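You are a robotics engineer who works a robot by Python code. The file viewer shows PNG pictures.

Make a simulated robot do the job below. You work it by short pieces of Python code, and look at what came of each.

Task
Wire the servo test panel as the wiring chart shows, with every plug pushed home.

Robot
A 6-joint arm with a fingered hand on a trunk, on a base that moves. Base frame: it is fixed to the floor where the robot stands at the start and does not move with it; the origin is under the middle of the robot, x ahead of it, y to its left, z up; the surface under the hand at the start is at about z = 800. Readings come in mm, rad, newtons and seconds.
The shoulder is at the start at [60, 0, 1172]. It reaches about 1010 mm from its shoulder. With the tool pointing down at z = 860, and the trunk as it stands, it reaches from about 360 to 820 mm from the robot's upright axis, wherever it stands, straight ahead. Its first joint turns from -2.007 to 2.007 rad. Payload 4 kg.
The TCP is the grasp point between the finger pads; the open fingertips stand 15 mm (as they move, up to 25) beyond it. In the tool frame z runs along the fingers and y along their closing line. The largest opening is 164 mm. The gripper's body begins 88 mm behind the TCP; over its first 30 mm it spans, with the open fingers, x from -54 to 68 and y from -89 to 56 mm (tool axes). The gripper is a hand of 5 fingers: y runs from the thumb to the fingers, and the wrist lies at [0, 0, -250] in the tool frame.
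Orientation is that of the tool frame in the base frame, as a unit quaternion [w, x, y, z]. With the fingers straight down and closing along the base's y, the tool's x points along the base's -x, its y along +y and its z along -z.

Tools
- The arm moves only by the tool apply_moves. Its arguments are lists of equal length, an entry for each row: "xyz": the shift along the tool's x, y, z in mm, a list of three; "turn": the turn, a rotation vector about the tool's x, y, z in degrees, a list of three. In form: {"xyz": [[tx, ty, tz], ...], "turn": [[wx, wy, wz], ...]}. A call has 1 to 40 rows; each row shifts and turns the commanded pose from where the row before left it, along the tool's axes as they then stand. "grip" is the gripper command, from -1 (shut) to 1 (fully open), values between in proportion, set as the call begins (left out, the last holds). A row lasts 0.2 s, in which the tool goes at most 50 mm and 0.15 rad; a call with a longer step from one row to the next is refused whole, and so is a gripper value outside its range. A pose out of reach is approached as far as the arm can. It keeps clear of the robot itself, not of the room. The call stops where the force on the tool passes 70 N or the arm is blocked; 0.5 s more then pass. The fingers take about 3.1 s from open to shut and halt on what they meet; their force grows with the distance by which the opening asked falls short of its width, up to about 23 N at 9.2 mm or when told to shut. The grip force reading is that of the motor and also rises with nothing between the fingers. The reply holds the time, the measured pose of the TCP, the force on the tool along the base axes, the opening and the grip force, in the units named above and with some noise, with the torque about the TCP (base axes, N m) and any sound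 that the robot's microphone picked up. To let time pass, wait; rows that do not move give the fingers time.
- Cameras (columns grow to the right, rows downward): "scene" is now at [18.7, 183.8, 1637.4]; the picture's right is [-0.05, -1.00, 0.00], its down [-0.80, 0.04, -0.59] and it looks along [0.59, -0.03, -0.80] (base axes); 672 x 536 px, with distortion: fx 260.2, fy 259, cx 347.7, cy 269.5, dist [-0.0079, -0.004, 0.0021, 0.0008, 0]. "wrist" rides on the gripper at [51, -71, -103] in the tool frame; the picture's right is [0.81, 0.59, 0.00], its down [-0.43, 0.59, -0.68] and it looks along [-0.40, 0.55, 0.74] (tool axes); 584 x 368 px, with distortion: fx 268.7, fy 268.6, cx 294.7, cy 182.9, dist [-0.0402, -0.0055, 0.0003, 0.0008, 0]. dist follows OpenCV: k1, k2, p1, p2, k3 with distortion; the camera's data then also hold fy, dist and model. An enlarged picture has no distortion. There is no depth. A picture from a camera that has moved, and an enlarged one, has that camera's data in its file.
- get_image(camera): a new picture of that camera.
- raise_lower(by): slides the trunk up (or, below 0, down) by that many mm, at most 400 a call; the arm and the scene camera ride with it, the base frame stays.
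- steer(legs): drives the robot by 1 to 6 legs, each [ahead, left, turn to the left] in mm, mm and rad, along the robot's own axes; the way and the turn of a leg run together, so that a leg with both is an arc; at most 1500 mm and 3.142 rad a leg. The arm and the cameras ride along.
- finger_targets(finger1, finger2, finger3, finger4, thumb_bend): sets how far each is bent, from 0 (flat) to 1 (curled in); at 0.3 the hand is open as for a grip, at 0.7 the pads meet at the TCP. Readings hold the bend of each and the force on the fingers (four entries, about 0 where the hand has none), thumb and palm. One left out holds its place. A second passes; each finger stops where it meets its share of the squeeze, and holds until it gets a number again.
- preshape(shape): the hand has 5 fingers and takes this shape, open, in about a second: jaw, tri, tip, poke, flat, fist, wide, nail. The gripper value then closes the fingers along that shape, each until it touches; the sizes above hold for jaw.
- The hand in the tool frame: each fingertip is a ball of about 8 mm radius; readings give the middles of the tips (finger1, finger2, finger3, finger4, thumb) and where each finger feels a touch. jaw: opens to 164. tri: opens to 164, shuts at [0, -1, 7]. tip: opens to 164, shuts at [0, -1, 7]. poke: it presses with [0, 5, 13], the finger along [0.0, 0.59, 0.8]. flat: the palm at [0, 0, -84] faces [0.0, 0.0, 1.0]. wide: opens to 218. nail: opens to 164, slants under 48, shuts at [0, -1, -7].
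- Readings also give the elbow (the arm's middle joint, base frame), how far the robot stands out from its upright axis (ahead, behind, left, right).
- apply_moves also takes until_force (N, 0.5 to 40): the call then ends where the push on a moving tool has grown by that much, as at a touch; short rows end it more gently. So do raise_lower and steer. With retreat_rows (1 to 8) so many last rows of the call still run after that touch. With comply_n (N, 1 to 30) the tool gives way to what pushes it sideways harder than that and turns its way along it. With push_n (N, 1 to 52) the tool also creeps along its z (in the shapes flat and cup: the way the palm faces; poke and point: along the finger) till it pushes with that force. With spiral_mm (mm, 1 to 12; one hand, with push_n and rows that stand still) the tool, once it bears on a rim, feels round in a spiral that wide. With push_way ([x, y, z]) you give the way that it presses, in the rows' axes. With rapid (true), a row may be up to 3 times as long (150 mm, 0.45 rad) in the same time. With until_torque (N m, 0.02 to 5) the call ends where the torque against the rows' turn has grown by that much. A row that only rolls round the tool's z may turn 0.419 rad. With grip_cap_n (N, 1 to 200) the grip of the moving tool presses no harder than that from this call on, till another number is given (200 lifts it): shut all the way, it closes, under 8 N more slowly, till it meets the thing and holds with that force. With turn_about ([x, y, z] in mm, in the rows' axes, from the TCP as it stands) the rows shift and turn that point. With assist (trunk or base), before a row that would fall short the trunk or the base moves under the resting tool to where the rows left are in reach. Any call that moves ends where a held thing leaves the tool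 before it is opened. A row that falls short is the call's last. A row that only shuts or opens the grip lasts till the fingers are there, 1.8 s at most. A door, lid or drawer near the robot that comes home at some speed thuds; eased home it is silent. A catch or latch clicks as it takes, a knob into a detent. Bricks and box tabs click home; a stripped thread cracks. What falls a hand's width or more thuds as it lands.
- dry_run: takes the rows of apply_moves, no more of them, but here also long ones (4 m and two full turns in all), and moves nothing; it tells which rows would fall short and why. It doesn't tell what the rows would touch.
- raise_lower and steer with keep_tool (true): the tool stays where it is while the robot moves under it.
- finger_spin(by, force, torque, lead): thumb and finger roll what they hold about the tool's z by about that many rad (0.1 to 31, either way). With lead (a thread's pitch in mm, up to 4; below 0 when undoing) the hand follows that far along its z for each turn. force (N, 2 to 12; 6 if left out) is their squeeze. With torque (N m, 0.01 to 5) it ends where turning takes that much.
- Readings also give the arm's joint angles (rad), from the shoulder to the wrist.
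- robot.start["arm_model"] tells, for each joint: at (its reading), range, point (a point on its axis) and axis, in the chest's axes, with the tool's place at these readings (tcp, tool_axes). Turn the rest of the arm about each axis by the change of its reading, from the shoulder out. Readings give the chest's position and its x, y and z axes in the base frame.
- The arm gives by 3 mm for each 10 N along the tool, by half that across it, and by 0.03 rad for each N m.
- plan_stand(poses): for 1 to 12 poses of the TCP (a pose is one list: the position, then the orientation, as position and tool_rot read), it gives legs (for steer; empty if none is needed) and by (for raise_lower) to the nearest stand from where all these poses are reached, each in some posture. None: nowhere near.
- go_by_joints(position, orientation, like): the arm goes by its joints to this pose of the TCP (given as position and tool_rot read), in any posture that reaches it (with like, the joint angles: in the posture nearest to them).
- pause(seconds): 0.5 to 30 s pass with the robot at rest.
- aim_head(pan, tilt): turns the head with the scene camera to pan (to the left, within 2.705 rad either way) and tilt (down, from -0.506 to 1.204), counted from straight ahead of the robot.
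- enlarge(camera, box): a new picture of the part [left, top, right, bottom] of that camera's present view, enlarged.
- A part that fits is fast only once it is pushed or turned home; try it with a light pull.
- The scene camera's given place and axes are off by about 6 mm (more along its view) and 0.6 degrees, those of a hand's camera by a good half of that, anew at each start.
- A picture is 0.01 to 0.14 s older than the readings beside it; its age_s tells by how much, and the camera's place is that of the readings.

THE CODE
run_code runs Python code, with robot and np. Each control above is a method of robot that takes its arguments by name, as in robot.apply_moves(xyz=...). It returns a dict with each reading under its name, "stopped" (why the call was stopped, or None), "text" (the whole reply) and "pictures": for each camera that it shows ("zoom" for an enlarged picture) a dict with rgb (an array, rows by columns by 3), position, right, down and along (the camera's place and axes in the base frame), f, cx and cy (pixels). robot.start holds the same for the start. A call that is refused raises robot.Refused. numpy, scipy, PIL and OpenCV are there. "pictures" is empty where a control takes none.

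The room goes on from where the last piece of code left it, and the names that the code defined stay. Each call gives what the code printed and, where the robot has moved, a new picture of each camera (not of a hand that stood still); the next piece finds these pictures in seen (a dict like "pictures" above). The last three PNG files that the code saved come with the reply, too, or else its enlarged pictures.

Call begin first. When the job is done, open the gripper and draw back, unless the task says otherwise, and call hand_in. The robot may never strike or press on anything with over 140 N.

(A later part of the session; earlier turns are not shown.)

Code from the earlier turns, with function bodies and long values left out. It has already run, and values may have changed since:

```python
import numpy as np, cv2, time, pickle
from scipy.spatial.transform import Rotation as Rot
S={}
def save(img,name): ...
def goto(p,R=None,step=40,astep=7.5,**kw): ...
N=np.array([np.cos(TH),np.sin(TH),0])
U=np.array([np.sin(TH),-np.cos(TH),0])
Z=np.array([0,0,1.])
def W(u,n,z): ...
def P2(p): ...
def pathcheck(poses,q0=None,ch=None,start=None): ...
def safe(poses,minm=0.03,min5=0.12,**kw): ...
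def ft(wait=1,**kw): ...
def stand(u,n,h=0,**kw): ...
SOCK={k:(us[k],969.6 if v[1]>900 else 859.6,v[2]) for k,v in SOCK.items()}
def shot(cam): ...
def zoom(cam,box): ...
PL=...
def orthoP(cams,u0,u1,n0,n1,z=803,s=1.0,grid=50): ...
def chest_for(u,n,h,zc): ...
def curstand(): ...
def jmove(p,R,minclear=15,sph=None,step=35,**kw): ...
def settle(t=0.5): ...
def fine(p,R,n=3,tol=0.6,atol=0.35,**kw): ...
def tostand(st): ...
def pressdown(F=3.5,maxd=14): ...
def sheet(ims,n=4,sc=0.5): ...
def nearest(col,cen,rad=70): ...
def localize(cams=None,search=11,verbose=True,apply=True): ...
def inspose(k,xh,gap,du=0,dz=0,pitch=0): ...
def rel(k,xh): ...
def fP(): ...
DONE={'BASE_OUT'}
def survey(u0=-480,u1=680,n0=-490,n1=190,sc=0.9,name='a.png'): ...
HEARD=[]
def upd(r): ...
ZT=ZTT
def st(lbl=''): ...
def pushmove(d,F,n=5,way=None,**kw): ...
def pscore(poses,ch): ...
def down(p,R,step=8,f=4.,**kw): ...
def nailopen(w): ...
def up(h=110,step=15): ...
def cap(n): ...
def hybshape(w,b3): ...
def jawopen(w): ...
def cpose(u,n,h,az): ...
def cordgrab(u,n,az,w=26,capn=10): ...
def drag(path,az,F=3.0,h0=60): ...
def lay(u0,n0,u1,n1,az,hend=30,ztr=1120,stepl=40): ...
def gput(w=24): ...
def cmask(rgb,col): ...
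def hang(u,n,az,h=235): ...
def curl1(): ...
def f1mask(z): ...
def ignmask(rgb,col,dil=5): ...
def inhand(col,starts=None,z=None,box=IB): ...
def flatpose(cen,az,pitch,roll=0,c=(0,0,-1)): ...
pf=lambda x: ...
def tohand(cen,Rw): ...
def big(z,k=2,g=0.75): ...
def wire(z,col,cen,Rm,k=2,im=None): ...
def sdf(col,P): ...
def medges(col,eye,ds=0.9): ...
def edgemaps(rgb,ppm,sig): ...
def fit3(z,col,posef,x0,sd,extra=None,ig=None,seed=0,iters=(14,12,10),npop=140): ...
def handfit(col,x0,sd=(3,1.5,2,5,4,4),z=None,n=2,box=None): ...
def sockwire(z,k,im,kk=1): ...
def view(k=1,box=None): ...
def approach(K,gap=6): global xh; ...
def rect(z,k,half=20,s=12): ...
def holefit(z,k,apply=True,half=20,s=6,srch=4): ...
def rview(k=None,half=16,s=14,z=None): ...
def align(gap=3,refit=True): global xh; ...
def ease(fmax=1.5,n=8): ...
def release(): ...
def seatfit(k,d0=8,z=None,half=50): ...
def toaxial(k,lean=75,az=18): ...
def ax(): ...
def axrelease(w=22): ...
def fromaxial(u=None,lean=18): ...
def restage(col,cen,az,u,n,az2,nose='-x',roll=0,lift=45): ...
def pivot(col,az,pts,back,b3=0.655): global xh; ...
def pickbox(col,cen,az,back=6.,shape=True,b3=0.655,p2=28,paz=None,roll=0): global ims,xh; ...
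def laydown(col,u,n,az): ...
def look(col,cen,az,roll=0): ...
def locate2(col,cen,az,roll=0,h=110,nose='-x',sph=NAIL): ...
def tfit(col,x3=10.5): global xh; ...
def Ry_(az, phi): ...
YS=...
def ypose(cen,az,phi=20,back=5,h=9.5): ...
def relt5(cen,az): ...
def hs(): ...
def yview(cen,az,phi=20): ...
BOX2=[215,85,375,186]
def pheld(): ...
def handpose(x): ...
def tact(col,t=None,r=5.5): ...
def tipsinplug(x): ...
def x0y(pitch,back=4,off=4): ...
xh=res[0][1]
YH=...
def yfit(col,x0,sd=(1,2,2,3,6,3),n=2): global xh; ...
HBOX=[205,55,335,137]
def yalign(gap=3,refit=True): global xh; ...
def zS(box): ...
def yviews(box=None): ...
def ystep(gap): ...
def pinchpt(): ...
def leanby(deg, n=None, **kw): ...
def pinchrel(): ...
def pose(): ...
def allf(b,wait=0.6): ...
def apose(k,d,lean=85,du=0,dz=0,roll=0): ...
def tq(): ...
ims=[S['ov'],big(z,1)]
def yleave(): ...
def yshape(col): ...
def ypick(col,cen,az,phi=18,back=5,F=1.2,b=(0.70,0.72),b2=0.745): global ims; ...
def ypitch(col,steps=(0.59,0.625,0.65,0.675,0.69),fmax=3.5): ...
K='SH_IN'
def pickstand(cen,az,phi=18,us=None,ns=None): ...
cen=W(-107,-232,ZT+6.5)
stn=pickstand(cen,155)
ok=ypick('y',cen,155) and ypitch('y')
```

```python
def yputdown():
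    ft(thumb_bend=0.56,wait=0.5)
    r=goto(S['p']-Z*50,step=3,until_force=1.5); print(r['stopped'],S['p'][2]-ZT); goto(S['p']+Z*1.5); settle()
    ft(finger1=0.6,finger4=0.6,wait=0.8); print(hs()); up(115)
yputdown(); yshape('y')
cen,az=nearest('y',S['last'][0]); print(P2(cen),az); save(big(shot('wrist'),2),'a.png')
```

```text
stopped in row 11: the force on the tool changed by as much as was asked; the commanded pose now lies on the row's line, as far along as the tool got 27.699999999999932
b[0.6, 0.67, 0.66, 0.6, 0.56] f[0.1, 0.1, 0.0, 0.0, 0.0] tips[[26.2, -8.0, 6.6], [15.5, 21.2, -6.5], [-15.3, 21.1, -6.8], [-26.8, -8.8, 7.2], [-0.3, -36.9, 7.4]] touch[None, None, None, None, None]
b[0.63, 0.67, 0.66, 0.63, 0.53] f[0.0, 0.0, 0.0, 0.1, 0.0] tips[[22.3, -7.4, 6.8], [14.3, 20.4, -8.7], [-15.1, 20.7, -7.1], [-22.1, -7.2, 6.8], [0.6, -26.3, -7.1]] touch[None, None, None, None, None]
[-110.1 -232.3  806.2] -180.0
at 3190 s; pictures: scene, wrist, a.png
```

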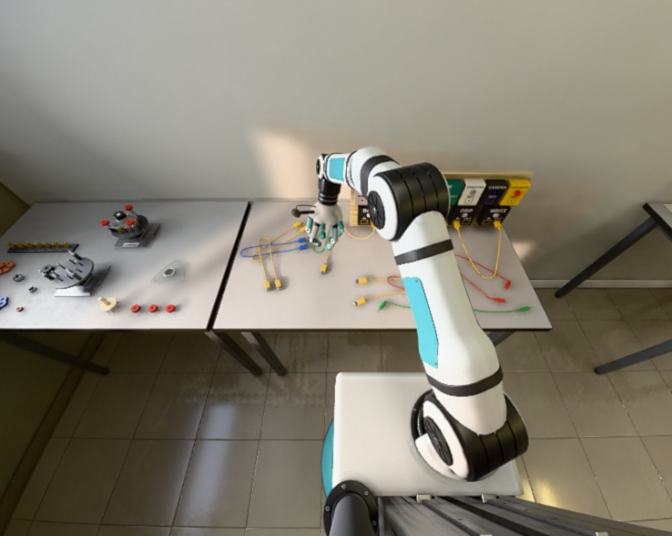

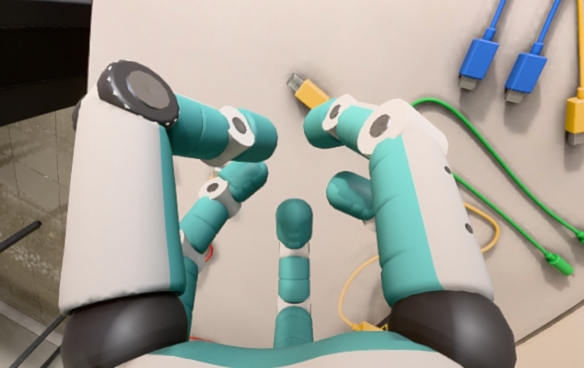

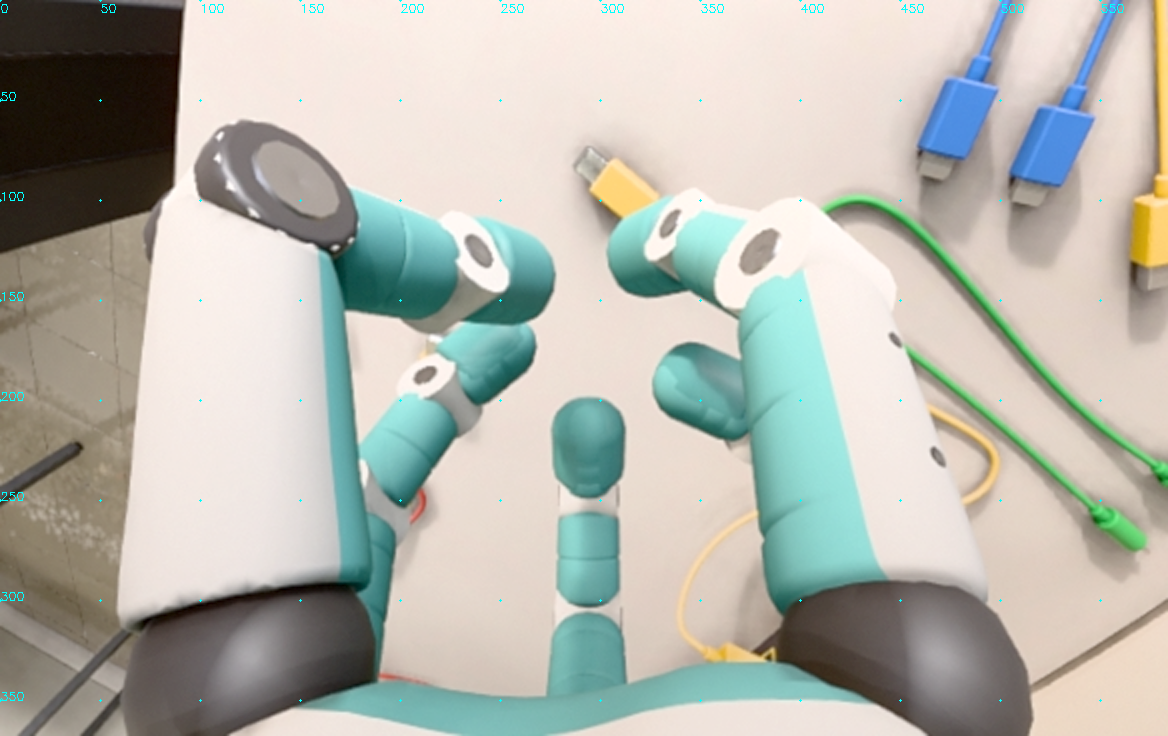

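```python
def tips_z(): return (S['p']+np.array(S['r']['fingertips'])@S['R'].T)[:,2]-ZT
def ypick(col,cen,az,phi=18,back=5,b=(0.69,0.715),b2=0.745):
    global ims
    b1=0.658 if PL[col]['kind']=='box' else 0.668
    p,R=yview(cen,az,phi); jmove(p,R,sph=YS,minclear=8); settle(0.8)
    cen,az=look(col,cen,az); ims=[S['ov']]; S['last']=(cen,az)
    p,R=ypose(cen,az,phi,back,h=10.5); safe([(p+Z*35,R)]); down(p+Z*8,R); fine(p+Z*4,R,n=2,tol=0.8)
    ft(finger1=b1,finger4=b1,wait=0.5); print('pre',relt5(cen,az)[::3],S['r']['finger forces'])
    for k in range(12):
        if fP()[1]>0.5: break
        goto(S['p']-Z*0.8); settle(0.5)
    print('down',relt5(cen,az),fP(),S['r']['finger forces']); ims.append(zoom('wrist',BOX2)['rgb'])
    if max(tips_z()[[0,3]])>13.5 or max(S['r']['finger forces'][1:3])>0.8: raise Exception('not on table')
    for k in range(4):
        if fP()[1]<0.4: break
        goto(S['p']+Z*0.8); settle(0.5)
    print('hover',tips_z().round(1),fP()); cap(200)
    for x in b:
        ft(finger1=x,finger4=x,wait=0.5); print('shut',relt5(cen,az)[::3],fP(),S['r']['finger forces'])
    up(14,4); print('up',fP(),hs()); ims.append(zoom('wrist',BOX2)['rgb'])
    if not pheld(): return False
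    t=np.array(S['r']['fingertips'])
    if abs(t[0,1]-t[3,1])>5 or abs(t[0,0]+t[3,0])>8: print('ASKEW'); return False
    ft(finger1=b2,finger4=b2,wait=0.5); up(25,5); print(hs())
    return pheld()
ok=ypick('y',W(-110,-232,ZT+6.5),165) and ypitch('y')
if ok: print(hs()); ims.append(yfit('y',x0y(45,3,5)))
sheet(ims,3,0.75)
```

```text
table pose [-108.7 -230.2  167.6] 5.6 [-108.9 -230.4  167.2   -0. ] -39.4
pre [[-3.5, -20.3, 14.9], [-3.8, 16.3, 14.9]] [0.0, 0.0, 0.0, 0.0, 0.1, 0.0]
down [[-4.3, -18.2, 9.9], [-32.4, -15.4, 16.5], [-32.2, 14.0, 14.8], [-2.5, 15.6, 9.9], [12.5, -1.7, 29.4]] [0.1 2.1 0.3] [0.1, 0.0, 0.0, 2.3, 0.0, 0.0]
hover [13.6 19.8 18.2 13.5 32.9] [-0.1 -0.  -0.1]
shut [[-5.1, -13.8, 9.4], [-4.9, 13.8, 9.3]] [ 0.1  3.8 -0.1] [5.2, 0.1, 0.0, 5.1, 0.1, 0.1]
shut [[-5.1, -14.8, 10.0], [-5.4, 12.7, 12.1]] [ 0.1  2.9 -1.1] [7.8, 0.1, 0.0, 8.0, 0.0, 0.0]
up [ 0.1 -0.4  0.5] b[0.66, 0.67, 0.66, 0.66, 0.53] f[6.7, 0.0, 0.1, 6.8, 0.0] tips[[14.5, -2.9, 8.4], [14.3, 20.4, -8.7], [-15.1, 20.7, -7.1], [-14.2, -3.4, 8.0], [0.6, -26.3, -7.1]] touch[[-6.4, 0.0, 0.4], None, None, [4.8, 0.7, 0.2], None]
b[0.66, 0.67, 0.66, 0.66, 0.53] f[7.4, 0.0, 0.0, 7.4, 0.0] tips[[14.0, -2.5, 8.3], [14.3, 20.4, -8.7], [-15.1, 20.7, -7.1], [-14.4, -1.8, 8.1], [0.6, -26.3, -7.1]] touch[[-5.9, 0.7, -0.2], None, None, [5.8, -0.2, 0.3], None]
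0.59 [7.4, 0.1, 0.1, 7.4, 0.1, 0.1] [0.0, -31.0, 5.4]
0.625 [7.3, 0.1, 0.0, 7.3, 0.1, 0.0] [-0.4, -25.4, 5.6]
0.65 [6.8, 0.0, 0.0, 6.9, 3.9, 0.0] [0.5, -17.0, 8.2]
b[0.67, 0.67, 0.66, 0.67, 0.67] f[6.8, 0.0, 0.0, 6.9, 3.9] tips[[13.9, 0.4, 7.6], [14.3, 20.4, -8.7], [-15.1, 20.7, -7.1], [-13.8, -0.4, 8.2], [0.5, -17.0, 8.2]] touch[[-5.9, -0.6, 0.4], None, None, [4.7, 0.8, -0.1], [-0.6, 1.7, 5.4]]
xh [-0.1 -3.1 14.5  2.  33.7 -3.6] -16.6 [[-0.1, -3.1, 14.6, 2.0, 33.6, -3.7]] [[-7.3, -14.0, 3.0], [-32.9, -13.6, 5.5], [-31.3, 15.8, 5.8], [-5.3, 13.6, 4.7], [8.0, -1.7, 12.9]]
at 3217 s; pictures: scene, wrist, a.png
```

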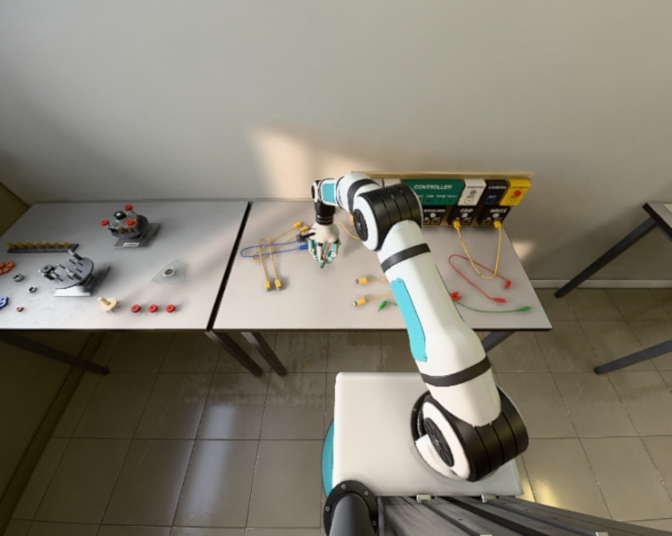

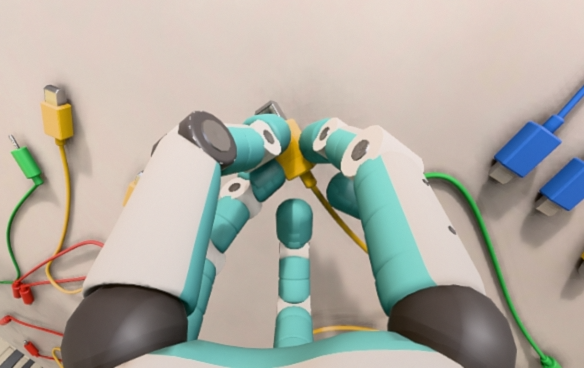

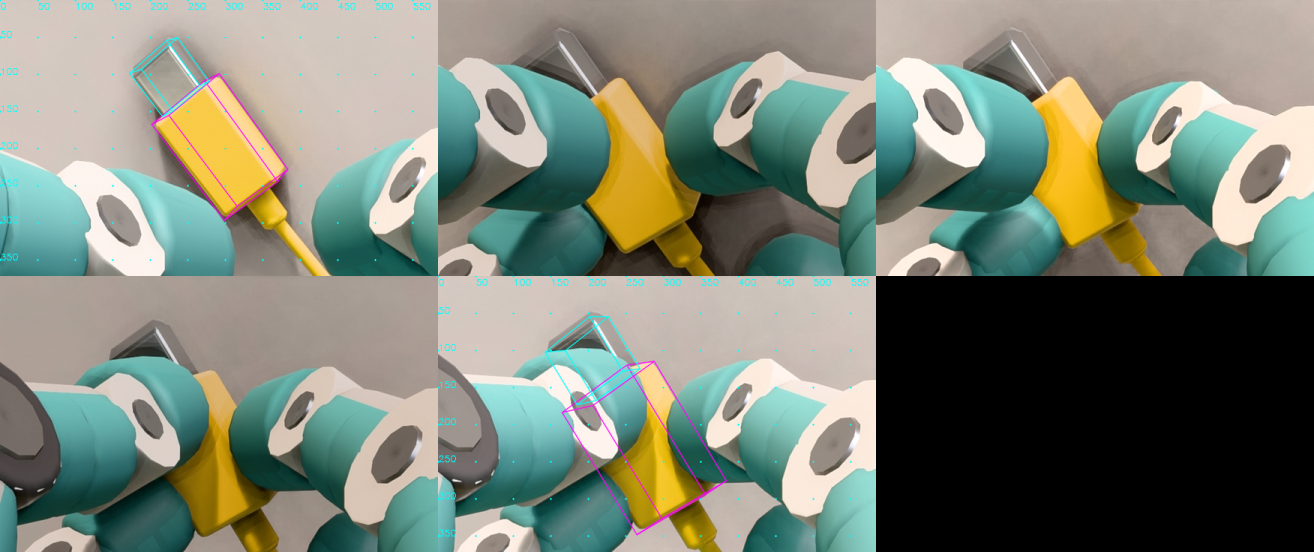

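```python
ims=[]
for b in (0.63,0.67,0.64,0.685):
    ft(thumb_bend=b,wait=0.5); print(b,hs()); ims.append(zoom('wrist',BOX2)['rgb'])
    if not pheld(): break
ims.append(yfit('y',x0y(43,5,4))); sheet(ims,3,0.75)
```

```text
0.63 b[0.67, 0.67, 0.66, 0.67, 0.62] f[8.0, 0.0, 0.1, 7.9, 0.0] tips[[14.1, -1.3, 8.2], [14.3, 20.4, -8.7], [-15.1, 20.7, -7.1], [-14.5, -0.7, 8.2], [-0.5, -26.0, 7.4]] touch[[-6.2, -0.1, 0.4], None, None, [5.4, -0.3, 0.2], None]
0.67 b[0.67, 0.67, 0.66, 0.67, 0.65] f[7.8, 0.1, 0.0, 7.8, 0.7] tips[[14.0, -0.6, 8.4], [14.3, 20.4, -8.7], [-15.1, 20.7, -7.1], [-13.4, -0.7, 7.6], [0.0, -16.5, 5.6]] touch[[-5.0, 0.4, 0.1], None, None, [4.4, 0.7, 0.6], [0.8, 1.2, 8.3]]
0.64 b[0.67, 0.67, 0.66, 0.67, 0.64] f[7.9, 0.0, 0.1, 7.9, 0.0] tips[[14.0, -0.6, 8.4], [14.3, 20.4, -8.7], [-15.1, 20.7, -7.1], [-13.4, -0.7, 7.6], [-0.2, -18.0, 6.3]] touch[[-6.4, 0.8, -1.1], None, None, [3.8, 0.7, 0.6], None]
0.685 b[0.67, 0.67, 0.66, 0.67, 0.7] f[7.0, 0.0, 0.0, 7.0, 4.0] tips[[13.4, 1.9, 7.5], [14.3, 20.4, -8.7], [-15.1, 20.7, -7.1], [-14.0, 1.9, 7.1], [0.8, -8.6, 7.4]] touch[[-5.2, -0.2, -0.5], None, None, [4.9, -0.1, -0.4], [-1.1, 3.8, 4.7]]
xh [-0.3  1.8 15.5  0.9 40.5 -2.6] -24.7 [[-0.3, 1.7, 15.5, 0.9, 40.5, -2.6]] [[-5.5, -13.9, 5.4], [-30.1, -14.5, 5.7], [-28.8, 15.0, 5.6], [-5.3, 13.4, 6.9], [2.6, -1.8, 12.8]]
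at 3223 s; pictures: scene, wrist, a.png
```

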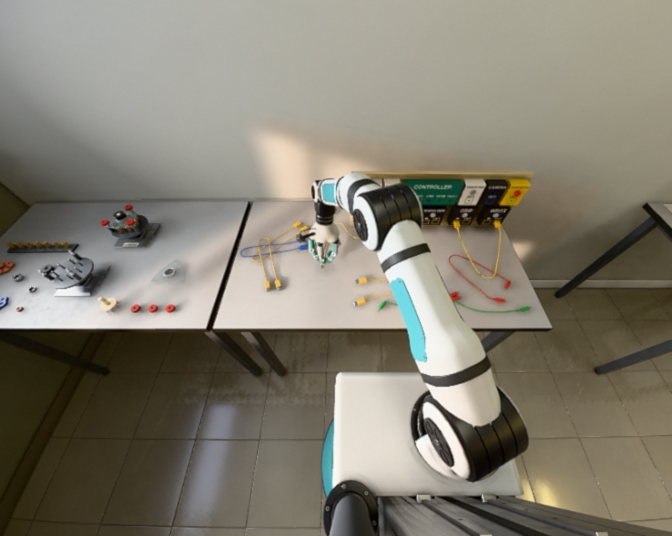

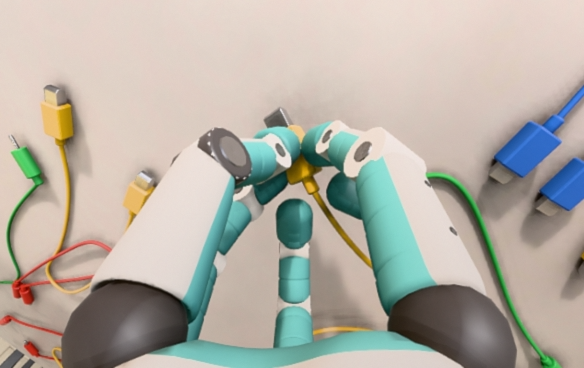

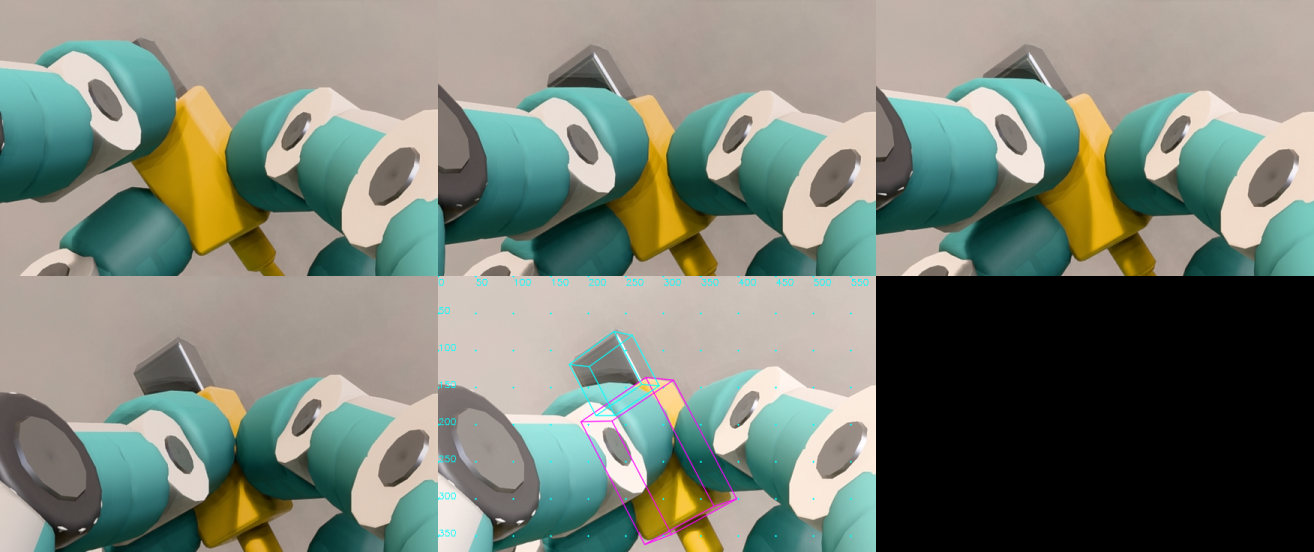

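```python
ft(thumb_bend=0.672,wait=0.5); print(hs())
def ycarry(u,n,h,az,phi=20,step=15):
    R=Ry_(az,phi); p=W(u,n,ZT+h); r=jmove(p,R,sph=YH,step=step,minclear=8); settle(0.5); print('carry',P2(S['p']).round(0),fP(),S['r']['finger forces'],S['r']['joint angles'])
    if not pheld(): raise Exception('lost')
up(30,8); ycarry(20,-270,90,215); ycarry(170,-260,90,265)
ims=[shot('scene')['rgb'][130:390,180:590]]
r=stand(546,-830,0,keep_tool=True); print(r['stopped'] if r else None,curstand(),P2(S['p']),hs())
```

```text
b[0.67, 0.67, 0.66, 0.67, 0.66] f[7.8, 0.1, 0.0, 7.8, 0.2] tips[[14.9, -0.4, 6.6], [14.3, 20.4, -8.7], [-15.1, 20.7, -7.1], [-13.7, 1.5, 7.6], [0.2, -15.7, 7.0]] touch[[-6.7, 1.0, 0.2], None, None, [5.0, 0.1, -1.1], None]
carry [  20. -271.  888.] [ 0.2 -0.6  0.3] [7.8, 0.1, 0.1, 7.8, 0.2, 0.0] [-0.344, 0.771, 0.0, 1.529, -0.101, 1.178, -0.22]
carry [ 170. -259.  892.] [-0.3 -0.1 -0.1] [7.8, 0.0, 0.0, 7.9, 0.2, 0.1] [-0.168, 0.599, 0.0, 1.834, -0.457, 0.848, -0.998]
None (np.float64(544.2791641256705), np.float64(-831.3835270679559), np.float64(-0.012362824569568942), 1139.3) [ 172.968 -257.241  891.6  ] b[0.67, 0.67, 0.66, 0.67, 0.66] f[7.7, 0.0, 0.1, 7.7, 0.1] tips[[14.9, -0.4, 6.6], [14.3, 20.4, -8.7], [-15.1, 20.7, -7.1], [-13.7, 1.5, 7.6], [0.2, -15.7, 7.0]] touch[[-6.2, 0.6, 0.4], None, None, [4.6, -0.5, -1.3], None]
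at 3240 s; pictures: scene, wrist
```

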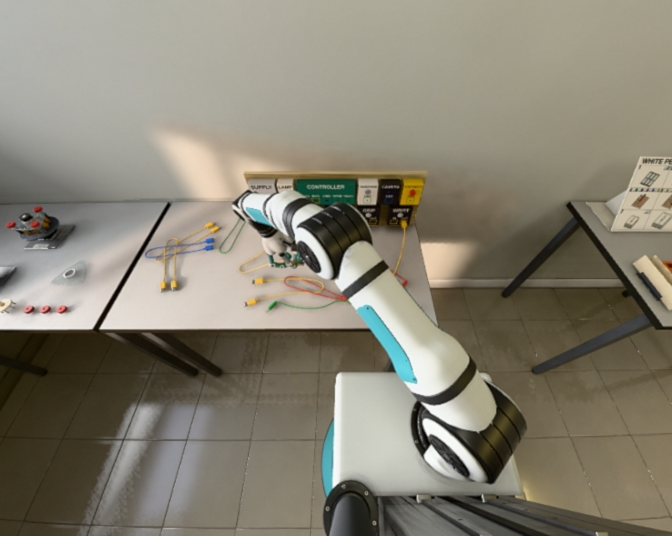

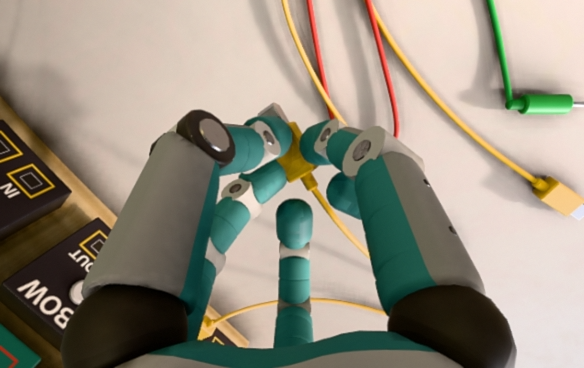

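```python
def trunkto(z):
    dz=z-curstand()[3]
    if abs(dz)>12: r=upd(robot.raise_lower(by=float(dz),keep_tool=True)); print('trunk',r['stopped'],curstand()[3])
def yapproach(k):
    global xh,ims
    col=SOCK[k][2]; S['holding']=True; ims=[]
    p,R=inspose(k,xh,50)
    jmove(p,R,sph=YH,step=15,minclear=2); settle(0.8)
    if not pheld(): raise Exception('lost')
    try: localize()
    except Exception as e: print('localize',e)
    ims.append(yfit(col,xh,sd=(1,2,2,3,5,3)))
    p,R=inspose(k,xh,16); safe([(p,R)],step=6); settle(0.8); localize()
    p,R=inspose(k,xh,6); safe([(p,R)],step=4); settle(0.6)
    ims.append(yfit(col,xh,sd=(.7,1,1,1.5,2,1.5),n=1))
    ystep(3); ystep(1.8); holefit(zS(HBOX),k); print(rel(k,xh)); ims+=yviews()
trunkto(1020); ycarry(260,-220,80,-30,30); yapproach(K); sheet(ims,2,1)
```

```text
trunk None 1080.7
carry [ 261. -220.  879.] [0.1 0.  0. ] [7.6, 0.0, 0.0, 7.9, 0.2, 0.0] [-0.677, 0.628, 0.0, 1.691, -0.738, 0.757, -1.419]
loc ['ELB_IN', 'ELB_OUT', 'SH_IN'] du,dn,dz,dth [ 1.318  0.077  0.371 -0.   ] sd [0.41 0.35 0.44] res 0.4
xh [-0.3 -1.5 14.9  0.3 33.5  0. ] -24.7 [[-0.2, -1.5, 14.9, 0.5, 33.9, -0.2]] [[-6.1, -14.2, 5.5], [-31.3, -14.4, 7.6], [-30.6, 15.0, 6.1], [-6.4, 13.5, 4.5], [7.5, -0.5, 14.5]]
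loc ['SH_IN', 'SH_OUT'] du,dn,dz,dth [-0.55   0.031 -0.155  0.   ] sd [0.25 0.31 0.64] res 0.3
xh [-0.3 -1.5 15.   0.1 32.6  0. ] -26.4 [] [[-6.0, -14.3, 5.7], [-31.2, -14.6, 8.2], [-30.6, 14.8, 6.7], [-6.5, 13.4, 4.6], [7.6, -0.5, 14.4]]
hole apparent -1.2,-1.6 score 84,99 -> du -0.6 dn -0.5 dz -0.0
was [ 0.22  0.42 -7.56] now [-0.16 -0.66 -3.24] [-0.1  0.1  0.2]
hole apparent -0.1,-1.7 score 72,75 -> du 0.6 dn -0.4 dz -0.0
was [-0.73 -0.66 -2.81] now [ 0.47 -0.54 -0.42] [-0.3 -0.2  0.1]
hole apparent 1.1,3.1 score 62,65 -> du -0.1 dn 0.7 dz 0.0
[ 0.57 -0.54 -1.15]
at 3254 s; pictures: scene, wrist, a.png
```

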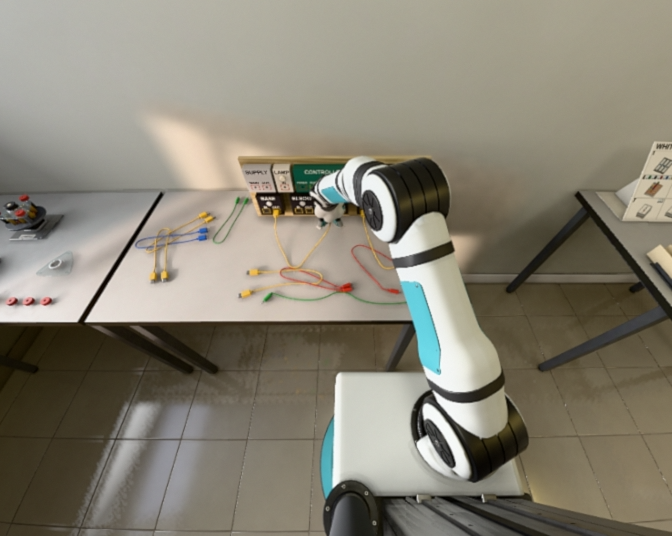

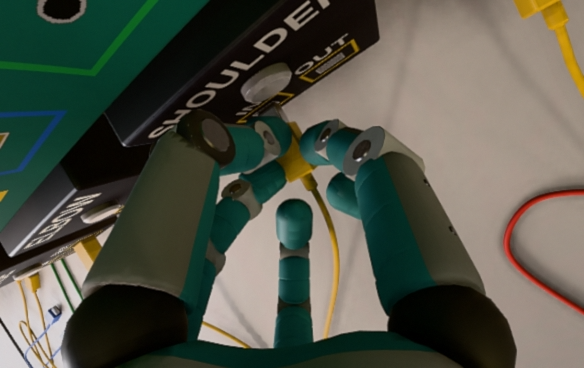

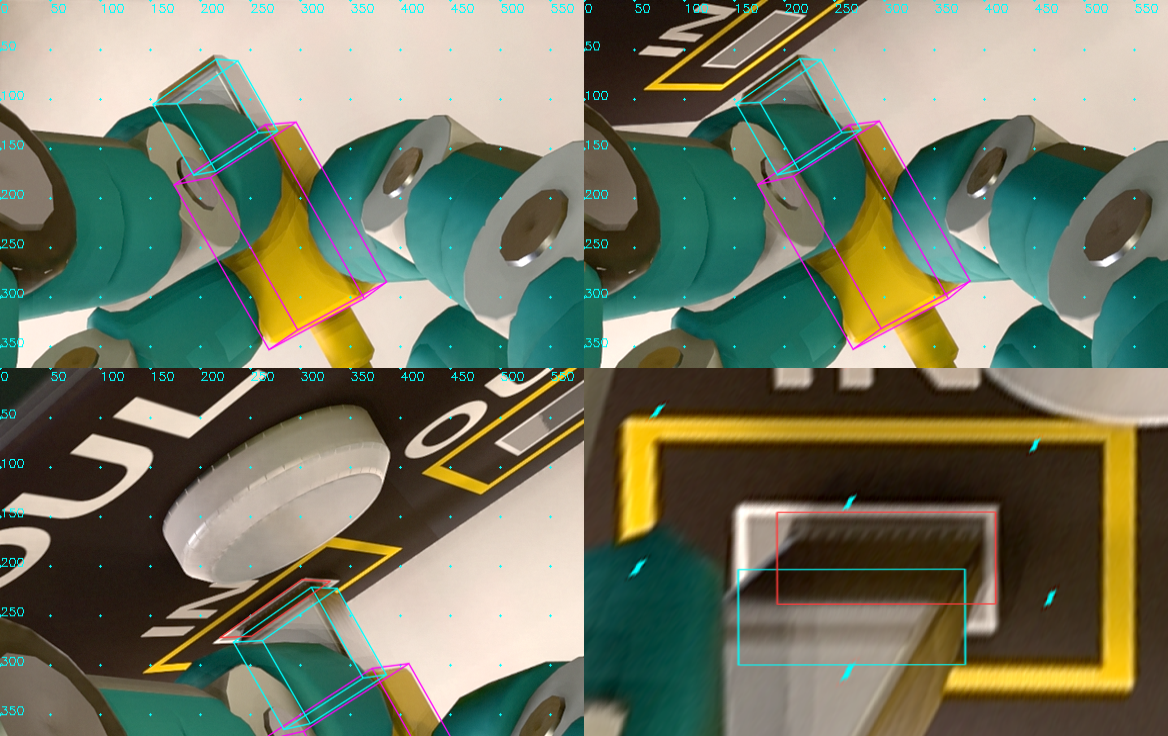

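```python
r=goto(S['p']+N*6-U*0.9,step=1.0,until_force=2.0); print(r['stopped']); st('in'); holefit(zS(HBOX),K); print(rel(K,xh),hs()); ims=yviews()
ims.append(shot('wrist')['rgb']); sheet(ims,2,1)
```

```text
stopped in row 7: the force on the tool changed by as much as was asked; the commanded pose now lies on the row's line, as far along as the tool got
in rel [-0.87  0.06  2.89] F(u,z,n) [-0.3 -0.1 -0.7] ff [7.9, 0.0, 0.0, 8.0, 0.1, 0.0] lean 32.6
hole apparent -0.4,-1.5 score 45,15 -> du 0.2 dn -0.3 dz -0.0
[-1.04  0.06  3.21] b[0.67, 0.67, 0.66, 0.67, 0.66] f[7.9, 0.0, 0.0, 8.0, 0.1] tips[[13.9, 1.9, 7.4], [14.3, 20.4, -8.7], [-15.1, 20.7, -7.1], [-13.7, 1.5, 7.6], [0.2, -15.7, 7.0]] touch[[-6.1, 0.1, -0.9], None, None, [4.8, -0.6, -0.9], None]
at 3257 s; pictures: scene, wrist, a.png
```

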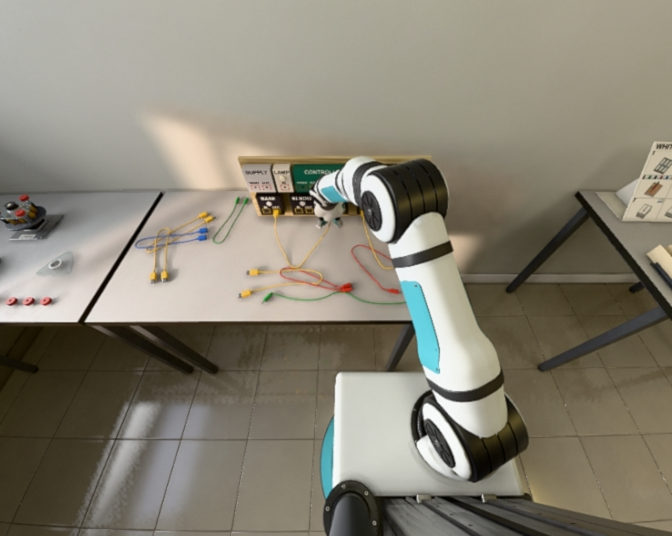

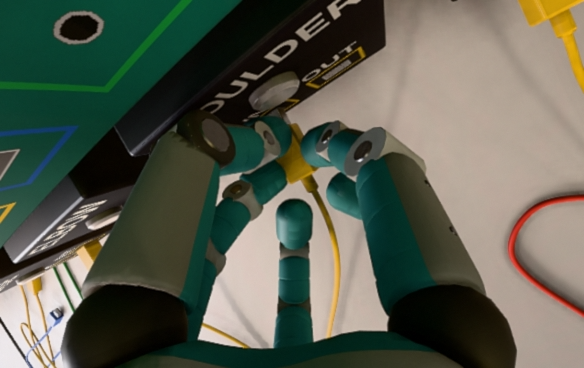

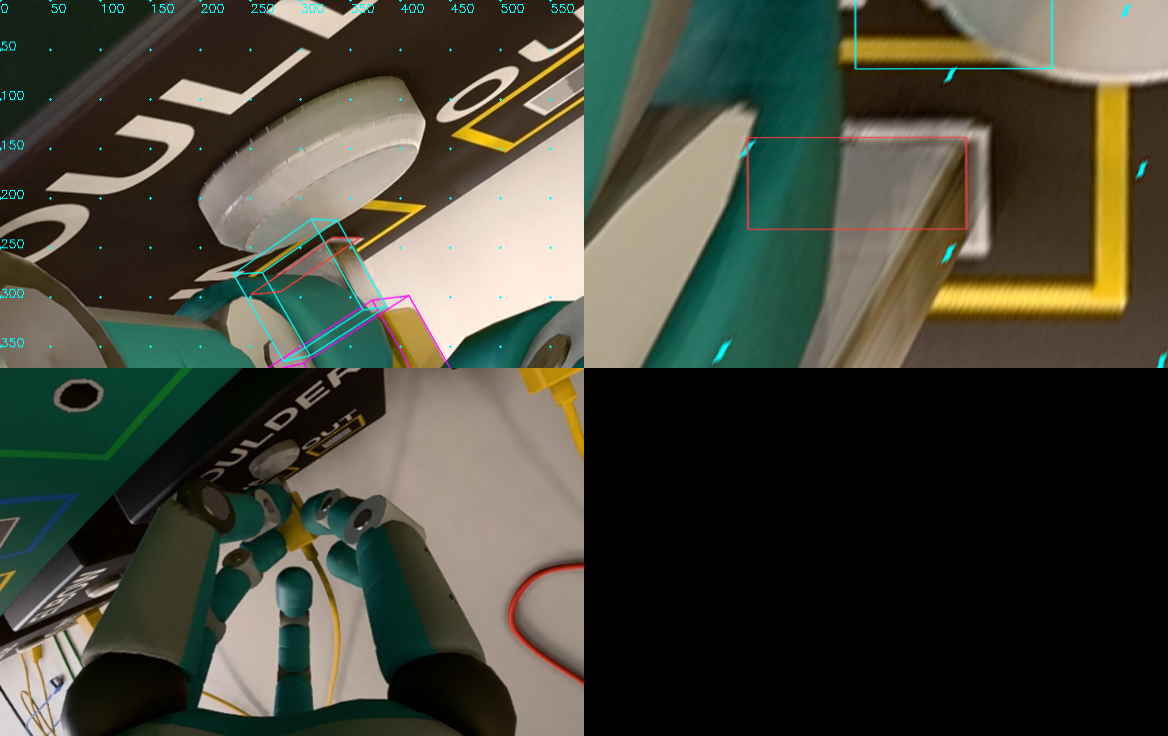

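```python
def leannow(): return float(np.degrees(np.arctan2(S['R'][:,2]@N,-S['R'][2,2])))
def leanby(deg,**kw):
    c=pinchpt(); n=int(abs(deg)/3)+1; Rn=S['R']@Rot.from_euler('x',deg,degrees=True).as_matrix()
    sg=1 if (Rn[2,2]>S['R'][2,2])==(deg>0) else -1
    Rn=S['R']@Rot.from_euler('x',sg*deg,degrees=True).as_matrix(); pn=S['p']+S['R']@c-Rn@c
    q,m,m5=pathcheck([(pn,Rn)])
    if m<0.03 or m5<0.12: raise Exception(f'path {q} {m} {m5}')
    return upd(robot.apply_moves(xyz=[[0,0,0]]*n,turn=[[sg*deg/n,0,0]]*n,turn_about=c.tolist(),**kw))
def ylean(to=84,F=3.5,step=13):
    global ims
    ims=[]
    while True:
        pushmove(Z*0,F,5); settle(0.5); f=fP(); print(round(leannow()),pinchrel(),f,S['r']['finger forces'],S['r']['joint angles'][4:]); ims.append(zoom('wrist',[215,85,375,186])['rgb'])
        if not pheld(): raise Exception('lost')
        if np.abs(f[:2]).max()>1.3:
            d=np.where(np.abs(f[:2])>1,np.clip(f[:2]*0.5,-1.5,1.5),0); pushmove(U*d[0]+Z*d[1],F,3); settle(0.5)
        d=to-leannow()
        if d<2: break
        leanby(min(step,d))
ylean(); sheet(ims,3,0.75)
```

```text
33 [  0.3 -28.6   5.8] [ 0.3  0.  -2.7] [8.0, 0.1, 0.0, 8.1, 0.1, 0.0] [-0.541, 0.436, -2.292]
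46 [  0.2 -28.1   6. ] [ 0.5 -0.9 -3.4] [8.2, 0.1, 0.1, 8.1, 0.1, 0.0] [-1.475, 0.312, -1.353]
58 [ -0.1 -26.2   3.8] [ 0.3 -1.  -2.2] [8.0, 0.1, 0.1, 8.2, 0.1, 0.1] [-2.243, 0.51, -0.572]
72 [ -1.1 -25.3   3.6] [ 0.6 -0.9 -3. ] [8.6, 0.0, 0.0, 8.3, 0.1, 0.0] [-2.475, 0.81, -0.333]
84 [  0.2 -23.2   4.6] [-0.3 -1.3 -3.1] [8.8, 0.0, 0.1, 8.7, 0.0, 0.0] [-2.573, 1.091, -0.229]
at 3271 s; pictures: scene, wrist, a.png
```

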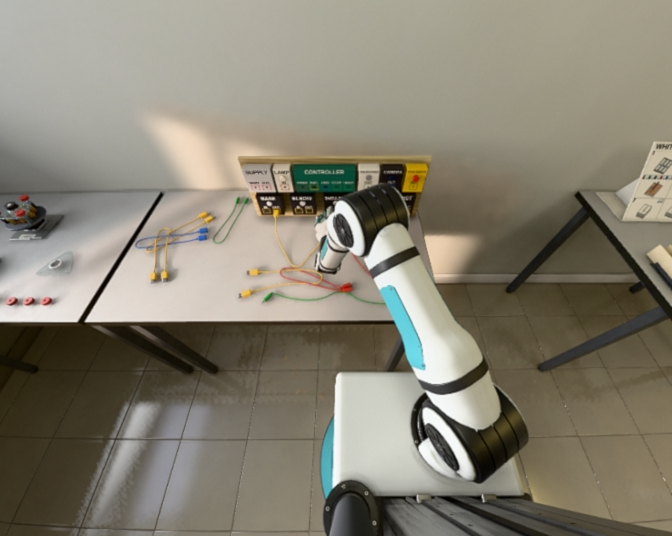

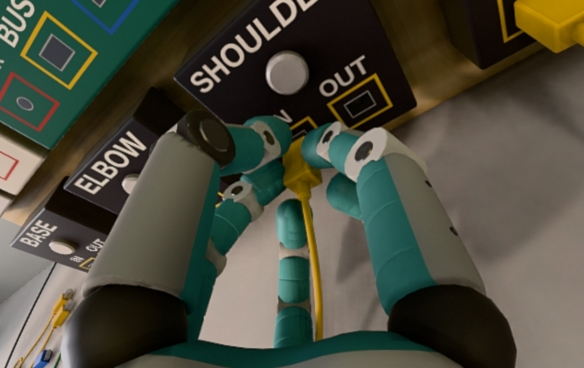

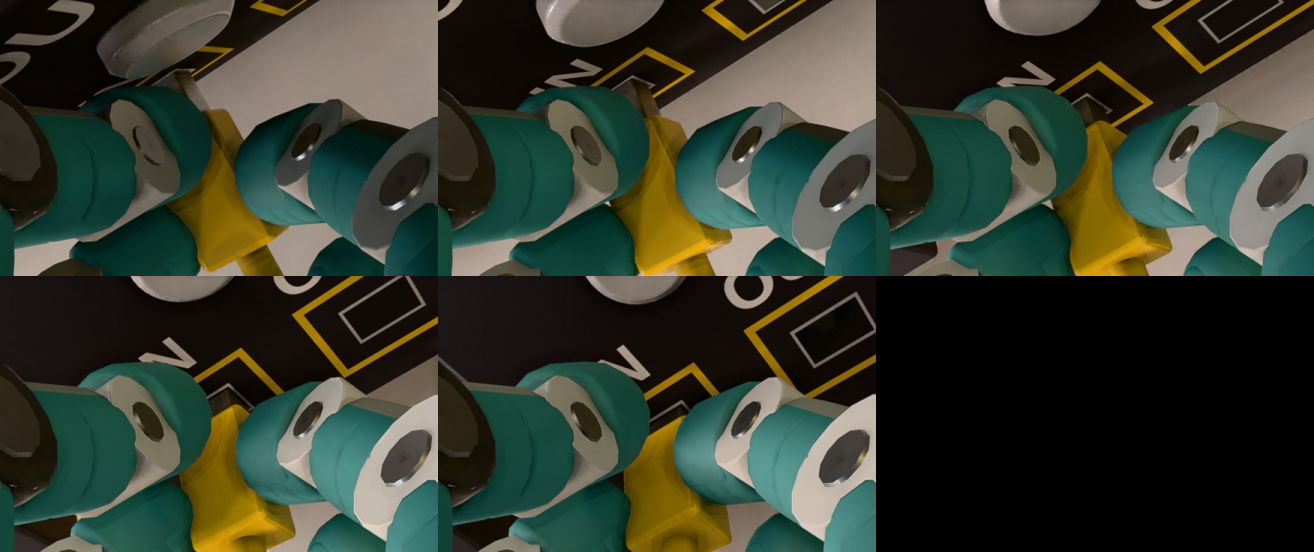

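```python
SB=[235,100,385,194]
def yregrip(k,bo=0.62,roll=0,lean=85):
    global ims
    col=SOCK[k][2]; tip=PL[col]['tip']; ims=[]
    pushmove(Z*0,6,5); settle(0.5); print('pinch',pinchrel(),fP()); pushmove(Z*0,1,4)
    allf(bo); print('open',S['r']['finger forces'],fP())
    p,R=apose(k,tip+25,lean,roll=roll); r=goto(p,R,step=3,astep=2,until_force=3); 
    if r['stopped']: print(r['stopped'],fP())
    ft(thumb_bend=0.57,wait=0.5)
    x=seatfit(k,tip*0.6,z=zS(SB)); ims.append(S['ov']); ft(thumb_bend=bo,wait=0.5); return x
def yhome(k,x,bf=0.72,bt=0.68,Fs=(6,12,17,21),roll=0,lean=85,extra=2.5):
    col=SOCK[k][2]; tip=PL[col]['tip']; d=tip-x[0]+28+extra
    p,R=apose(k,d,lean,du=np.clip(np.radians(x[1])*d*0.4,-1.5,1.5),dz=S.get('dzs',0),roll=roll); r=goto(p,R,step=2,until_force=3); settle(); print(ax())
    cap(16); ft(finger1=bf,finger2=bf,finger3=bf,finger4=bf,thumb_bend=bt,wait=0.6); print(hs(),fP(),tq()); ims.append(zoom('wrist',SB)['rgb'])
    n0=len(HEARD)
    for F in Fs:
        f=fP(); dd=np.where(np.abs(f[:2])>1.3,np.clip(f[:2]*0.35,-1.2,1.2),0)
        r=pushmove(U*dd[0]+Z*dd[1],F,8); settle(0.5); print(F,fP(),tq(),ax(),S['r']['finger forces'])
        if len(HEARD)>n0 or ax()[1]>-21 or np.abs(fP()[:2]).max()>5: break
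    ims.append(zoom('wrist',SB)['rgb'])
    ok=len(HEARD)>n0 and 'snap' in str(HEARD[n0:])
    if ok: pushmove(Z*0,15,5); settle(); print('home',fP(),ax()); DONE.add(k)
    return ok
def yopen(k,bo=0.62,roll=0,lean=85):
    pushmove(Z*0,1,5); settle(); allf(bo); print('open',S['r']['finger forces'],fP())
    p,R=apose(k,40,lean,roll=roll); r=goto(p,R,step=3,until_force=3); ft(thumb_bend=0.57,wait=0.5)
    z=zS(SB); x=seatfit(k,PL[SOCK[k][2]]['tip']-1,z=z); ims.append(big(z,1)); return x
x=yregrip(K)
if x[0]>4:
    ok=yhome(K,x); print('OK',ok); x=yopen(K)
sheet(ims,2,1)
```

```text
pinch [ -1.6 -22.5   5.3] [ 0.3 -0.4 -5.7]
open [0.0, 0.0, 0.0, 0.0, 0.0, 0.0] [ 1.3 -1.8 -2.7]
hole apparent -0.1,0.5 score 33,61 -> du -0.3 dn 0.6 dz 0.2
seat [ 6.3 -3.1 -3.4 -0.3 -0.7 -0.2] -30.5 of 12.0
[ -0.1 -36.6   0.1]
b[0.66, 0.65, 0.66, 0.65, 0.68] f[2.1, 3.2, 2.4, 4.1, 3.4] tips[[13.6, -3.9, 7.5], [9.1, 11.7, 10.0], [-7.5, 11.3, 8.5], [-15.3, -6.1, 9.5], [-0.1, -10.4, 5.9]] touch[[-5.8, -1.4, 2.0], [-1.8, -5.8, 0.8], [-0.2, -5.7, 3.4], [4.8, -0.1, 2.8], [0.8, 3.9, 4.5]] [-0.9  0.2 -4.8] [ -1.  20. -10.]
6 [-1.   0.4 -6.8] [20. 70. -3.] [ -1.4 -38.4   0.4] [2.4, 3.5, 2.6, 4.2, 3.7, 0.0]
12 [ -1.2   0.  -11. ] [-54.  30. -23.] [ -1.  -37.   -0.5] [2.9, 3.6, 3.2, 5.3, 2.5, 0.0]
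HEARD 3290.0 snap
17 [ 0.1  0.8 -9.7] [ 18.  30. -13.] [ -1.6 -27.7  -1. ] [4.1, 3.8, 4.3, 4.3, 5.7, 0.1]
home [ 0.5  0.2 -9.7] [  0.4 -23.   -1.4]
OK True
open [0.1, 0.0, 0.0, 0.1, 0.0, 0.0] [ 0.  -0.2 -0.1]
hole apparent 0.3,0.4 score 34,53 -> du 0.1 dn 0.5 dz 0.1
seat [11.9 -0.7  0.2  0.2 -0.3  0.1] -35.0 of 12.0
at 3299 s; pictures: scene, wrist, a.png
```

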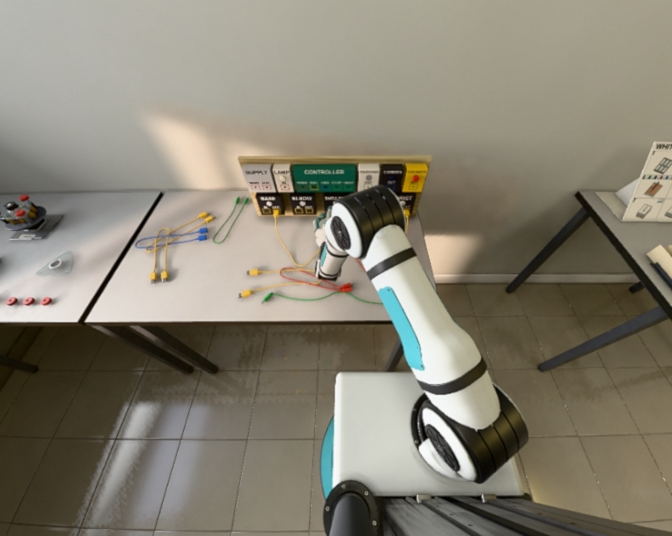

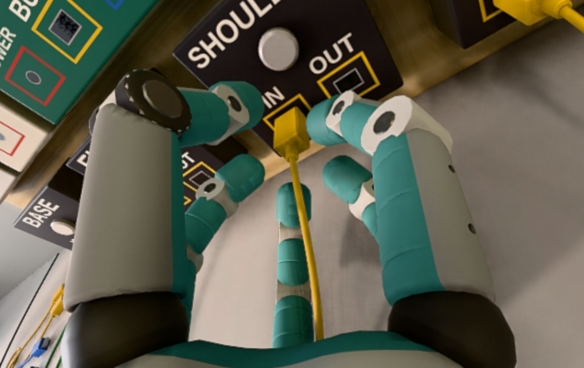

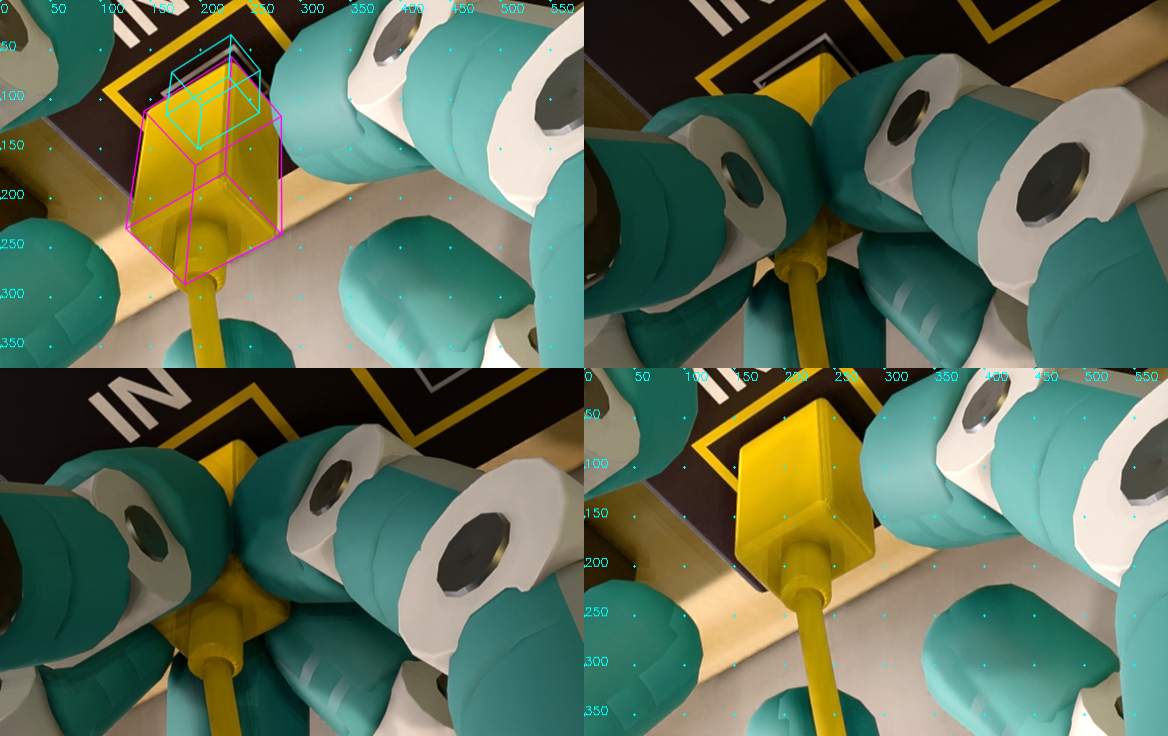

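```python
print(yleave(),S['r']['joint angles']); 
def park(u,n,h=200,az=-40,phi=15):
    jmove(W(u,n,ZT+h),Ry_(az,phi),sph=YS); settle()
yshape('y')
park(250,-330,170,-60); w=shot('wrist'); 
save(orthoP([w],-20,480,-450,-100,ZT+3,2.2),'a.png')
```

```text
True [-0.503, 0.368, 0.0, 1.765, -0.33, 0.646, -2.421]
b[0.63, 0.66, 0.66, 0.63, 0.52] f[0.0, 0.0, 0.1, 0.0, 0.0] tips[[20.9, -6.9, 6.5], [14.5, 21.6, -6.0], [-15.1, 20.9, -6.1], [-21.7, -7.0, 6.9], [-0.2, -26.8, -7.2]] touch[None, None, None, None, None]
at 3323 s; pictures: scene, wrist, a.png
```

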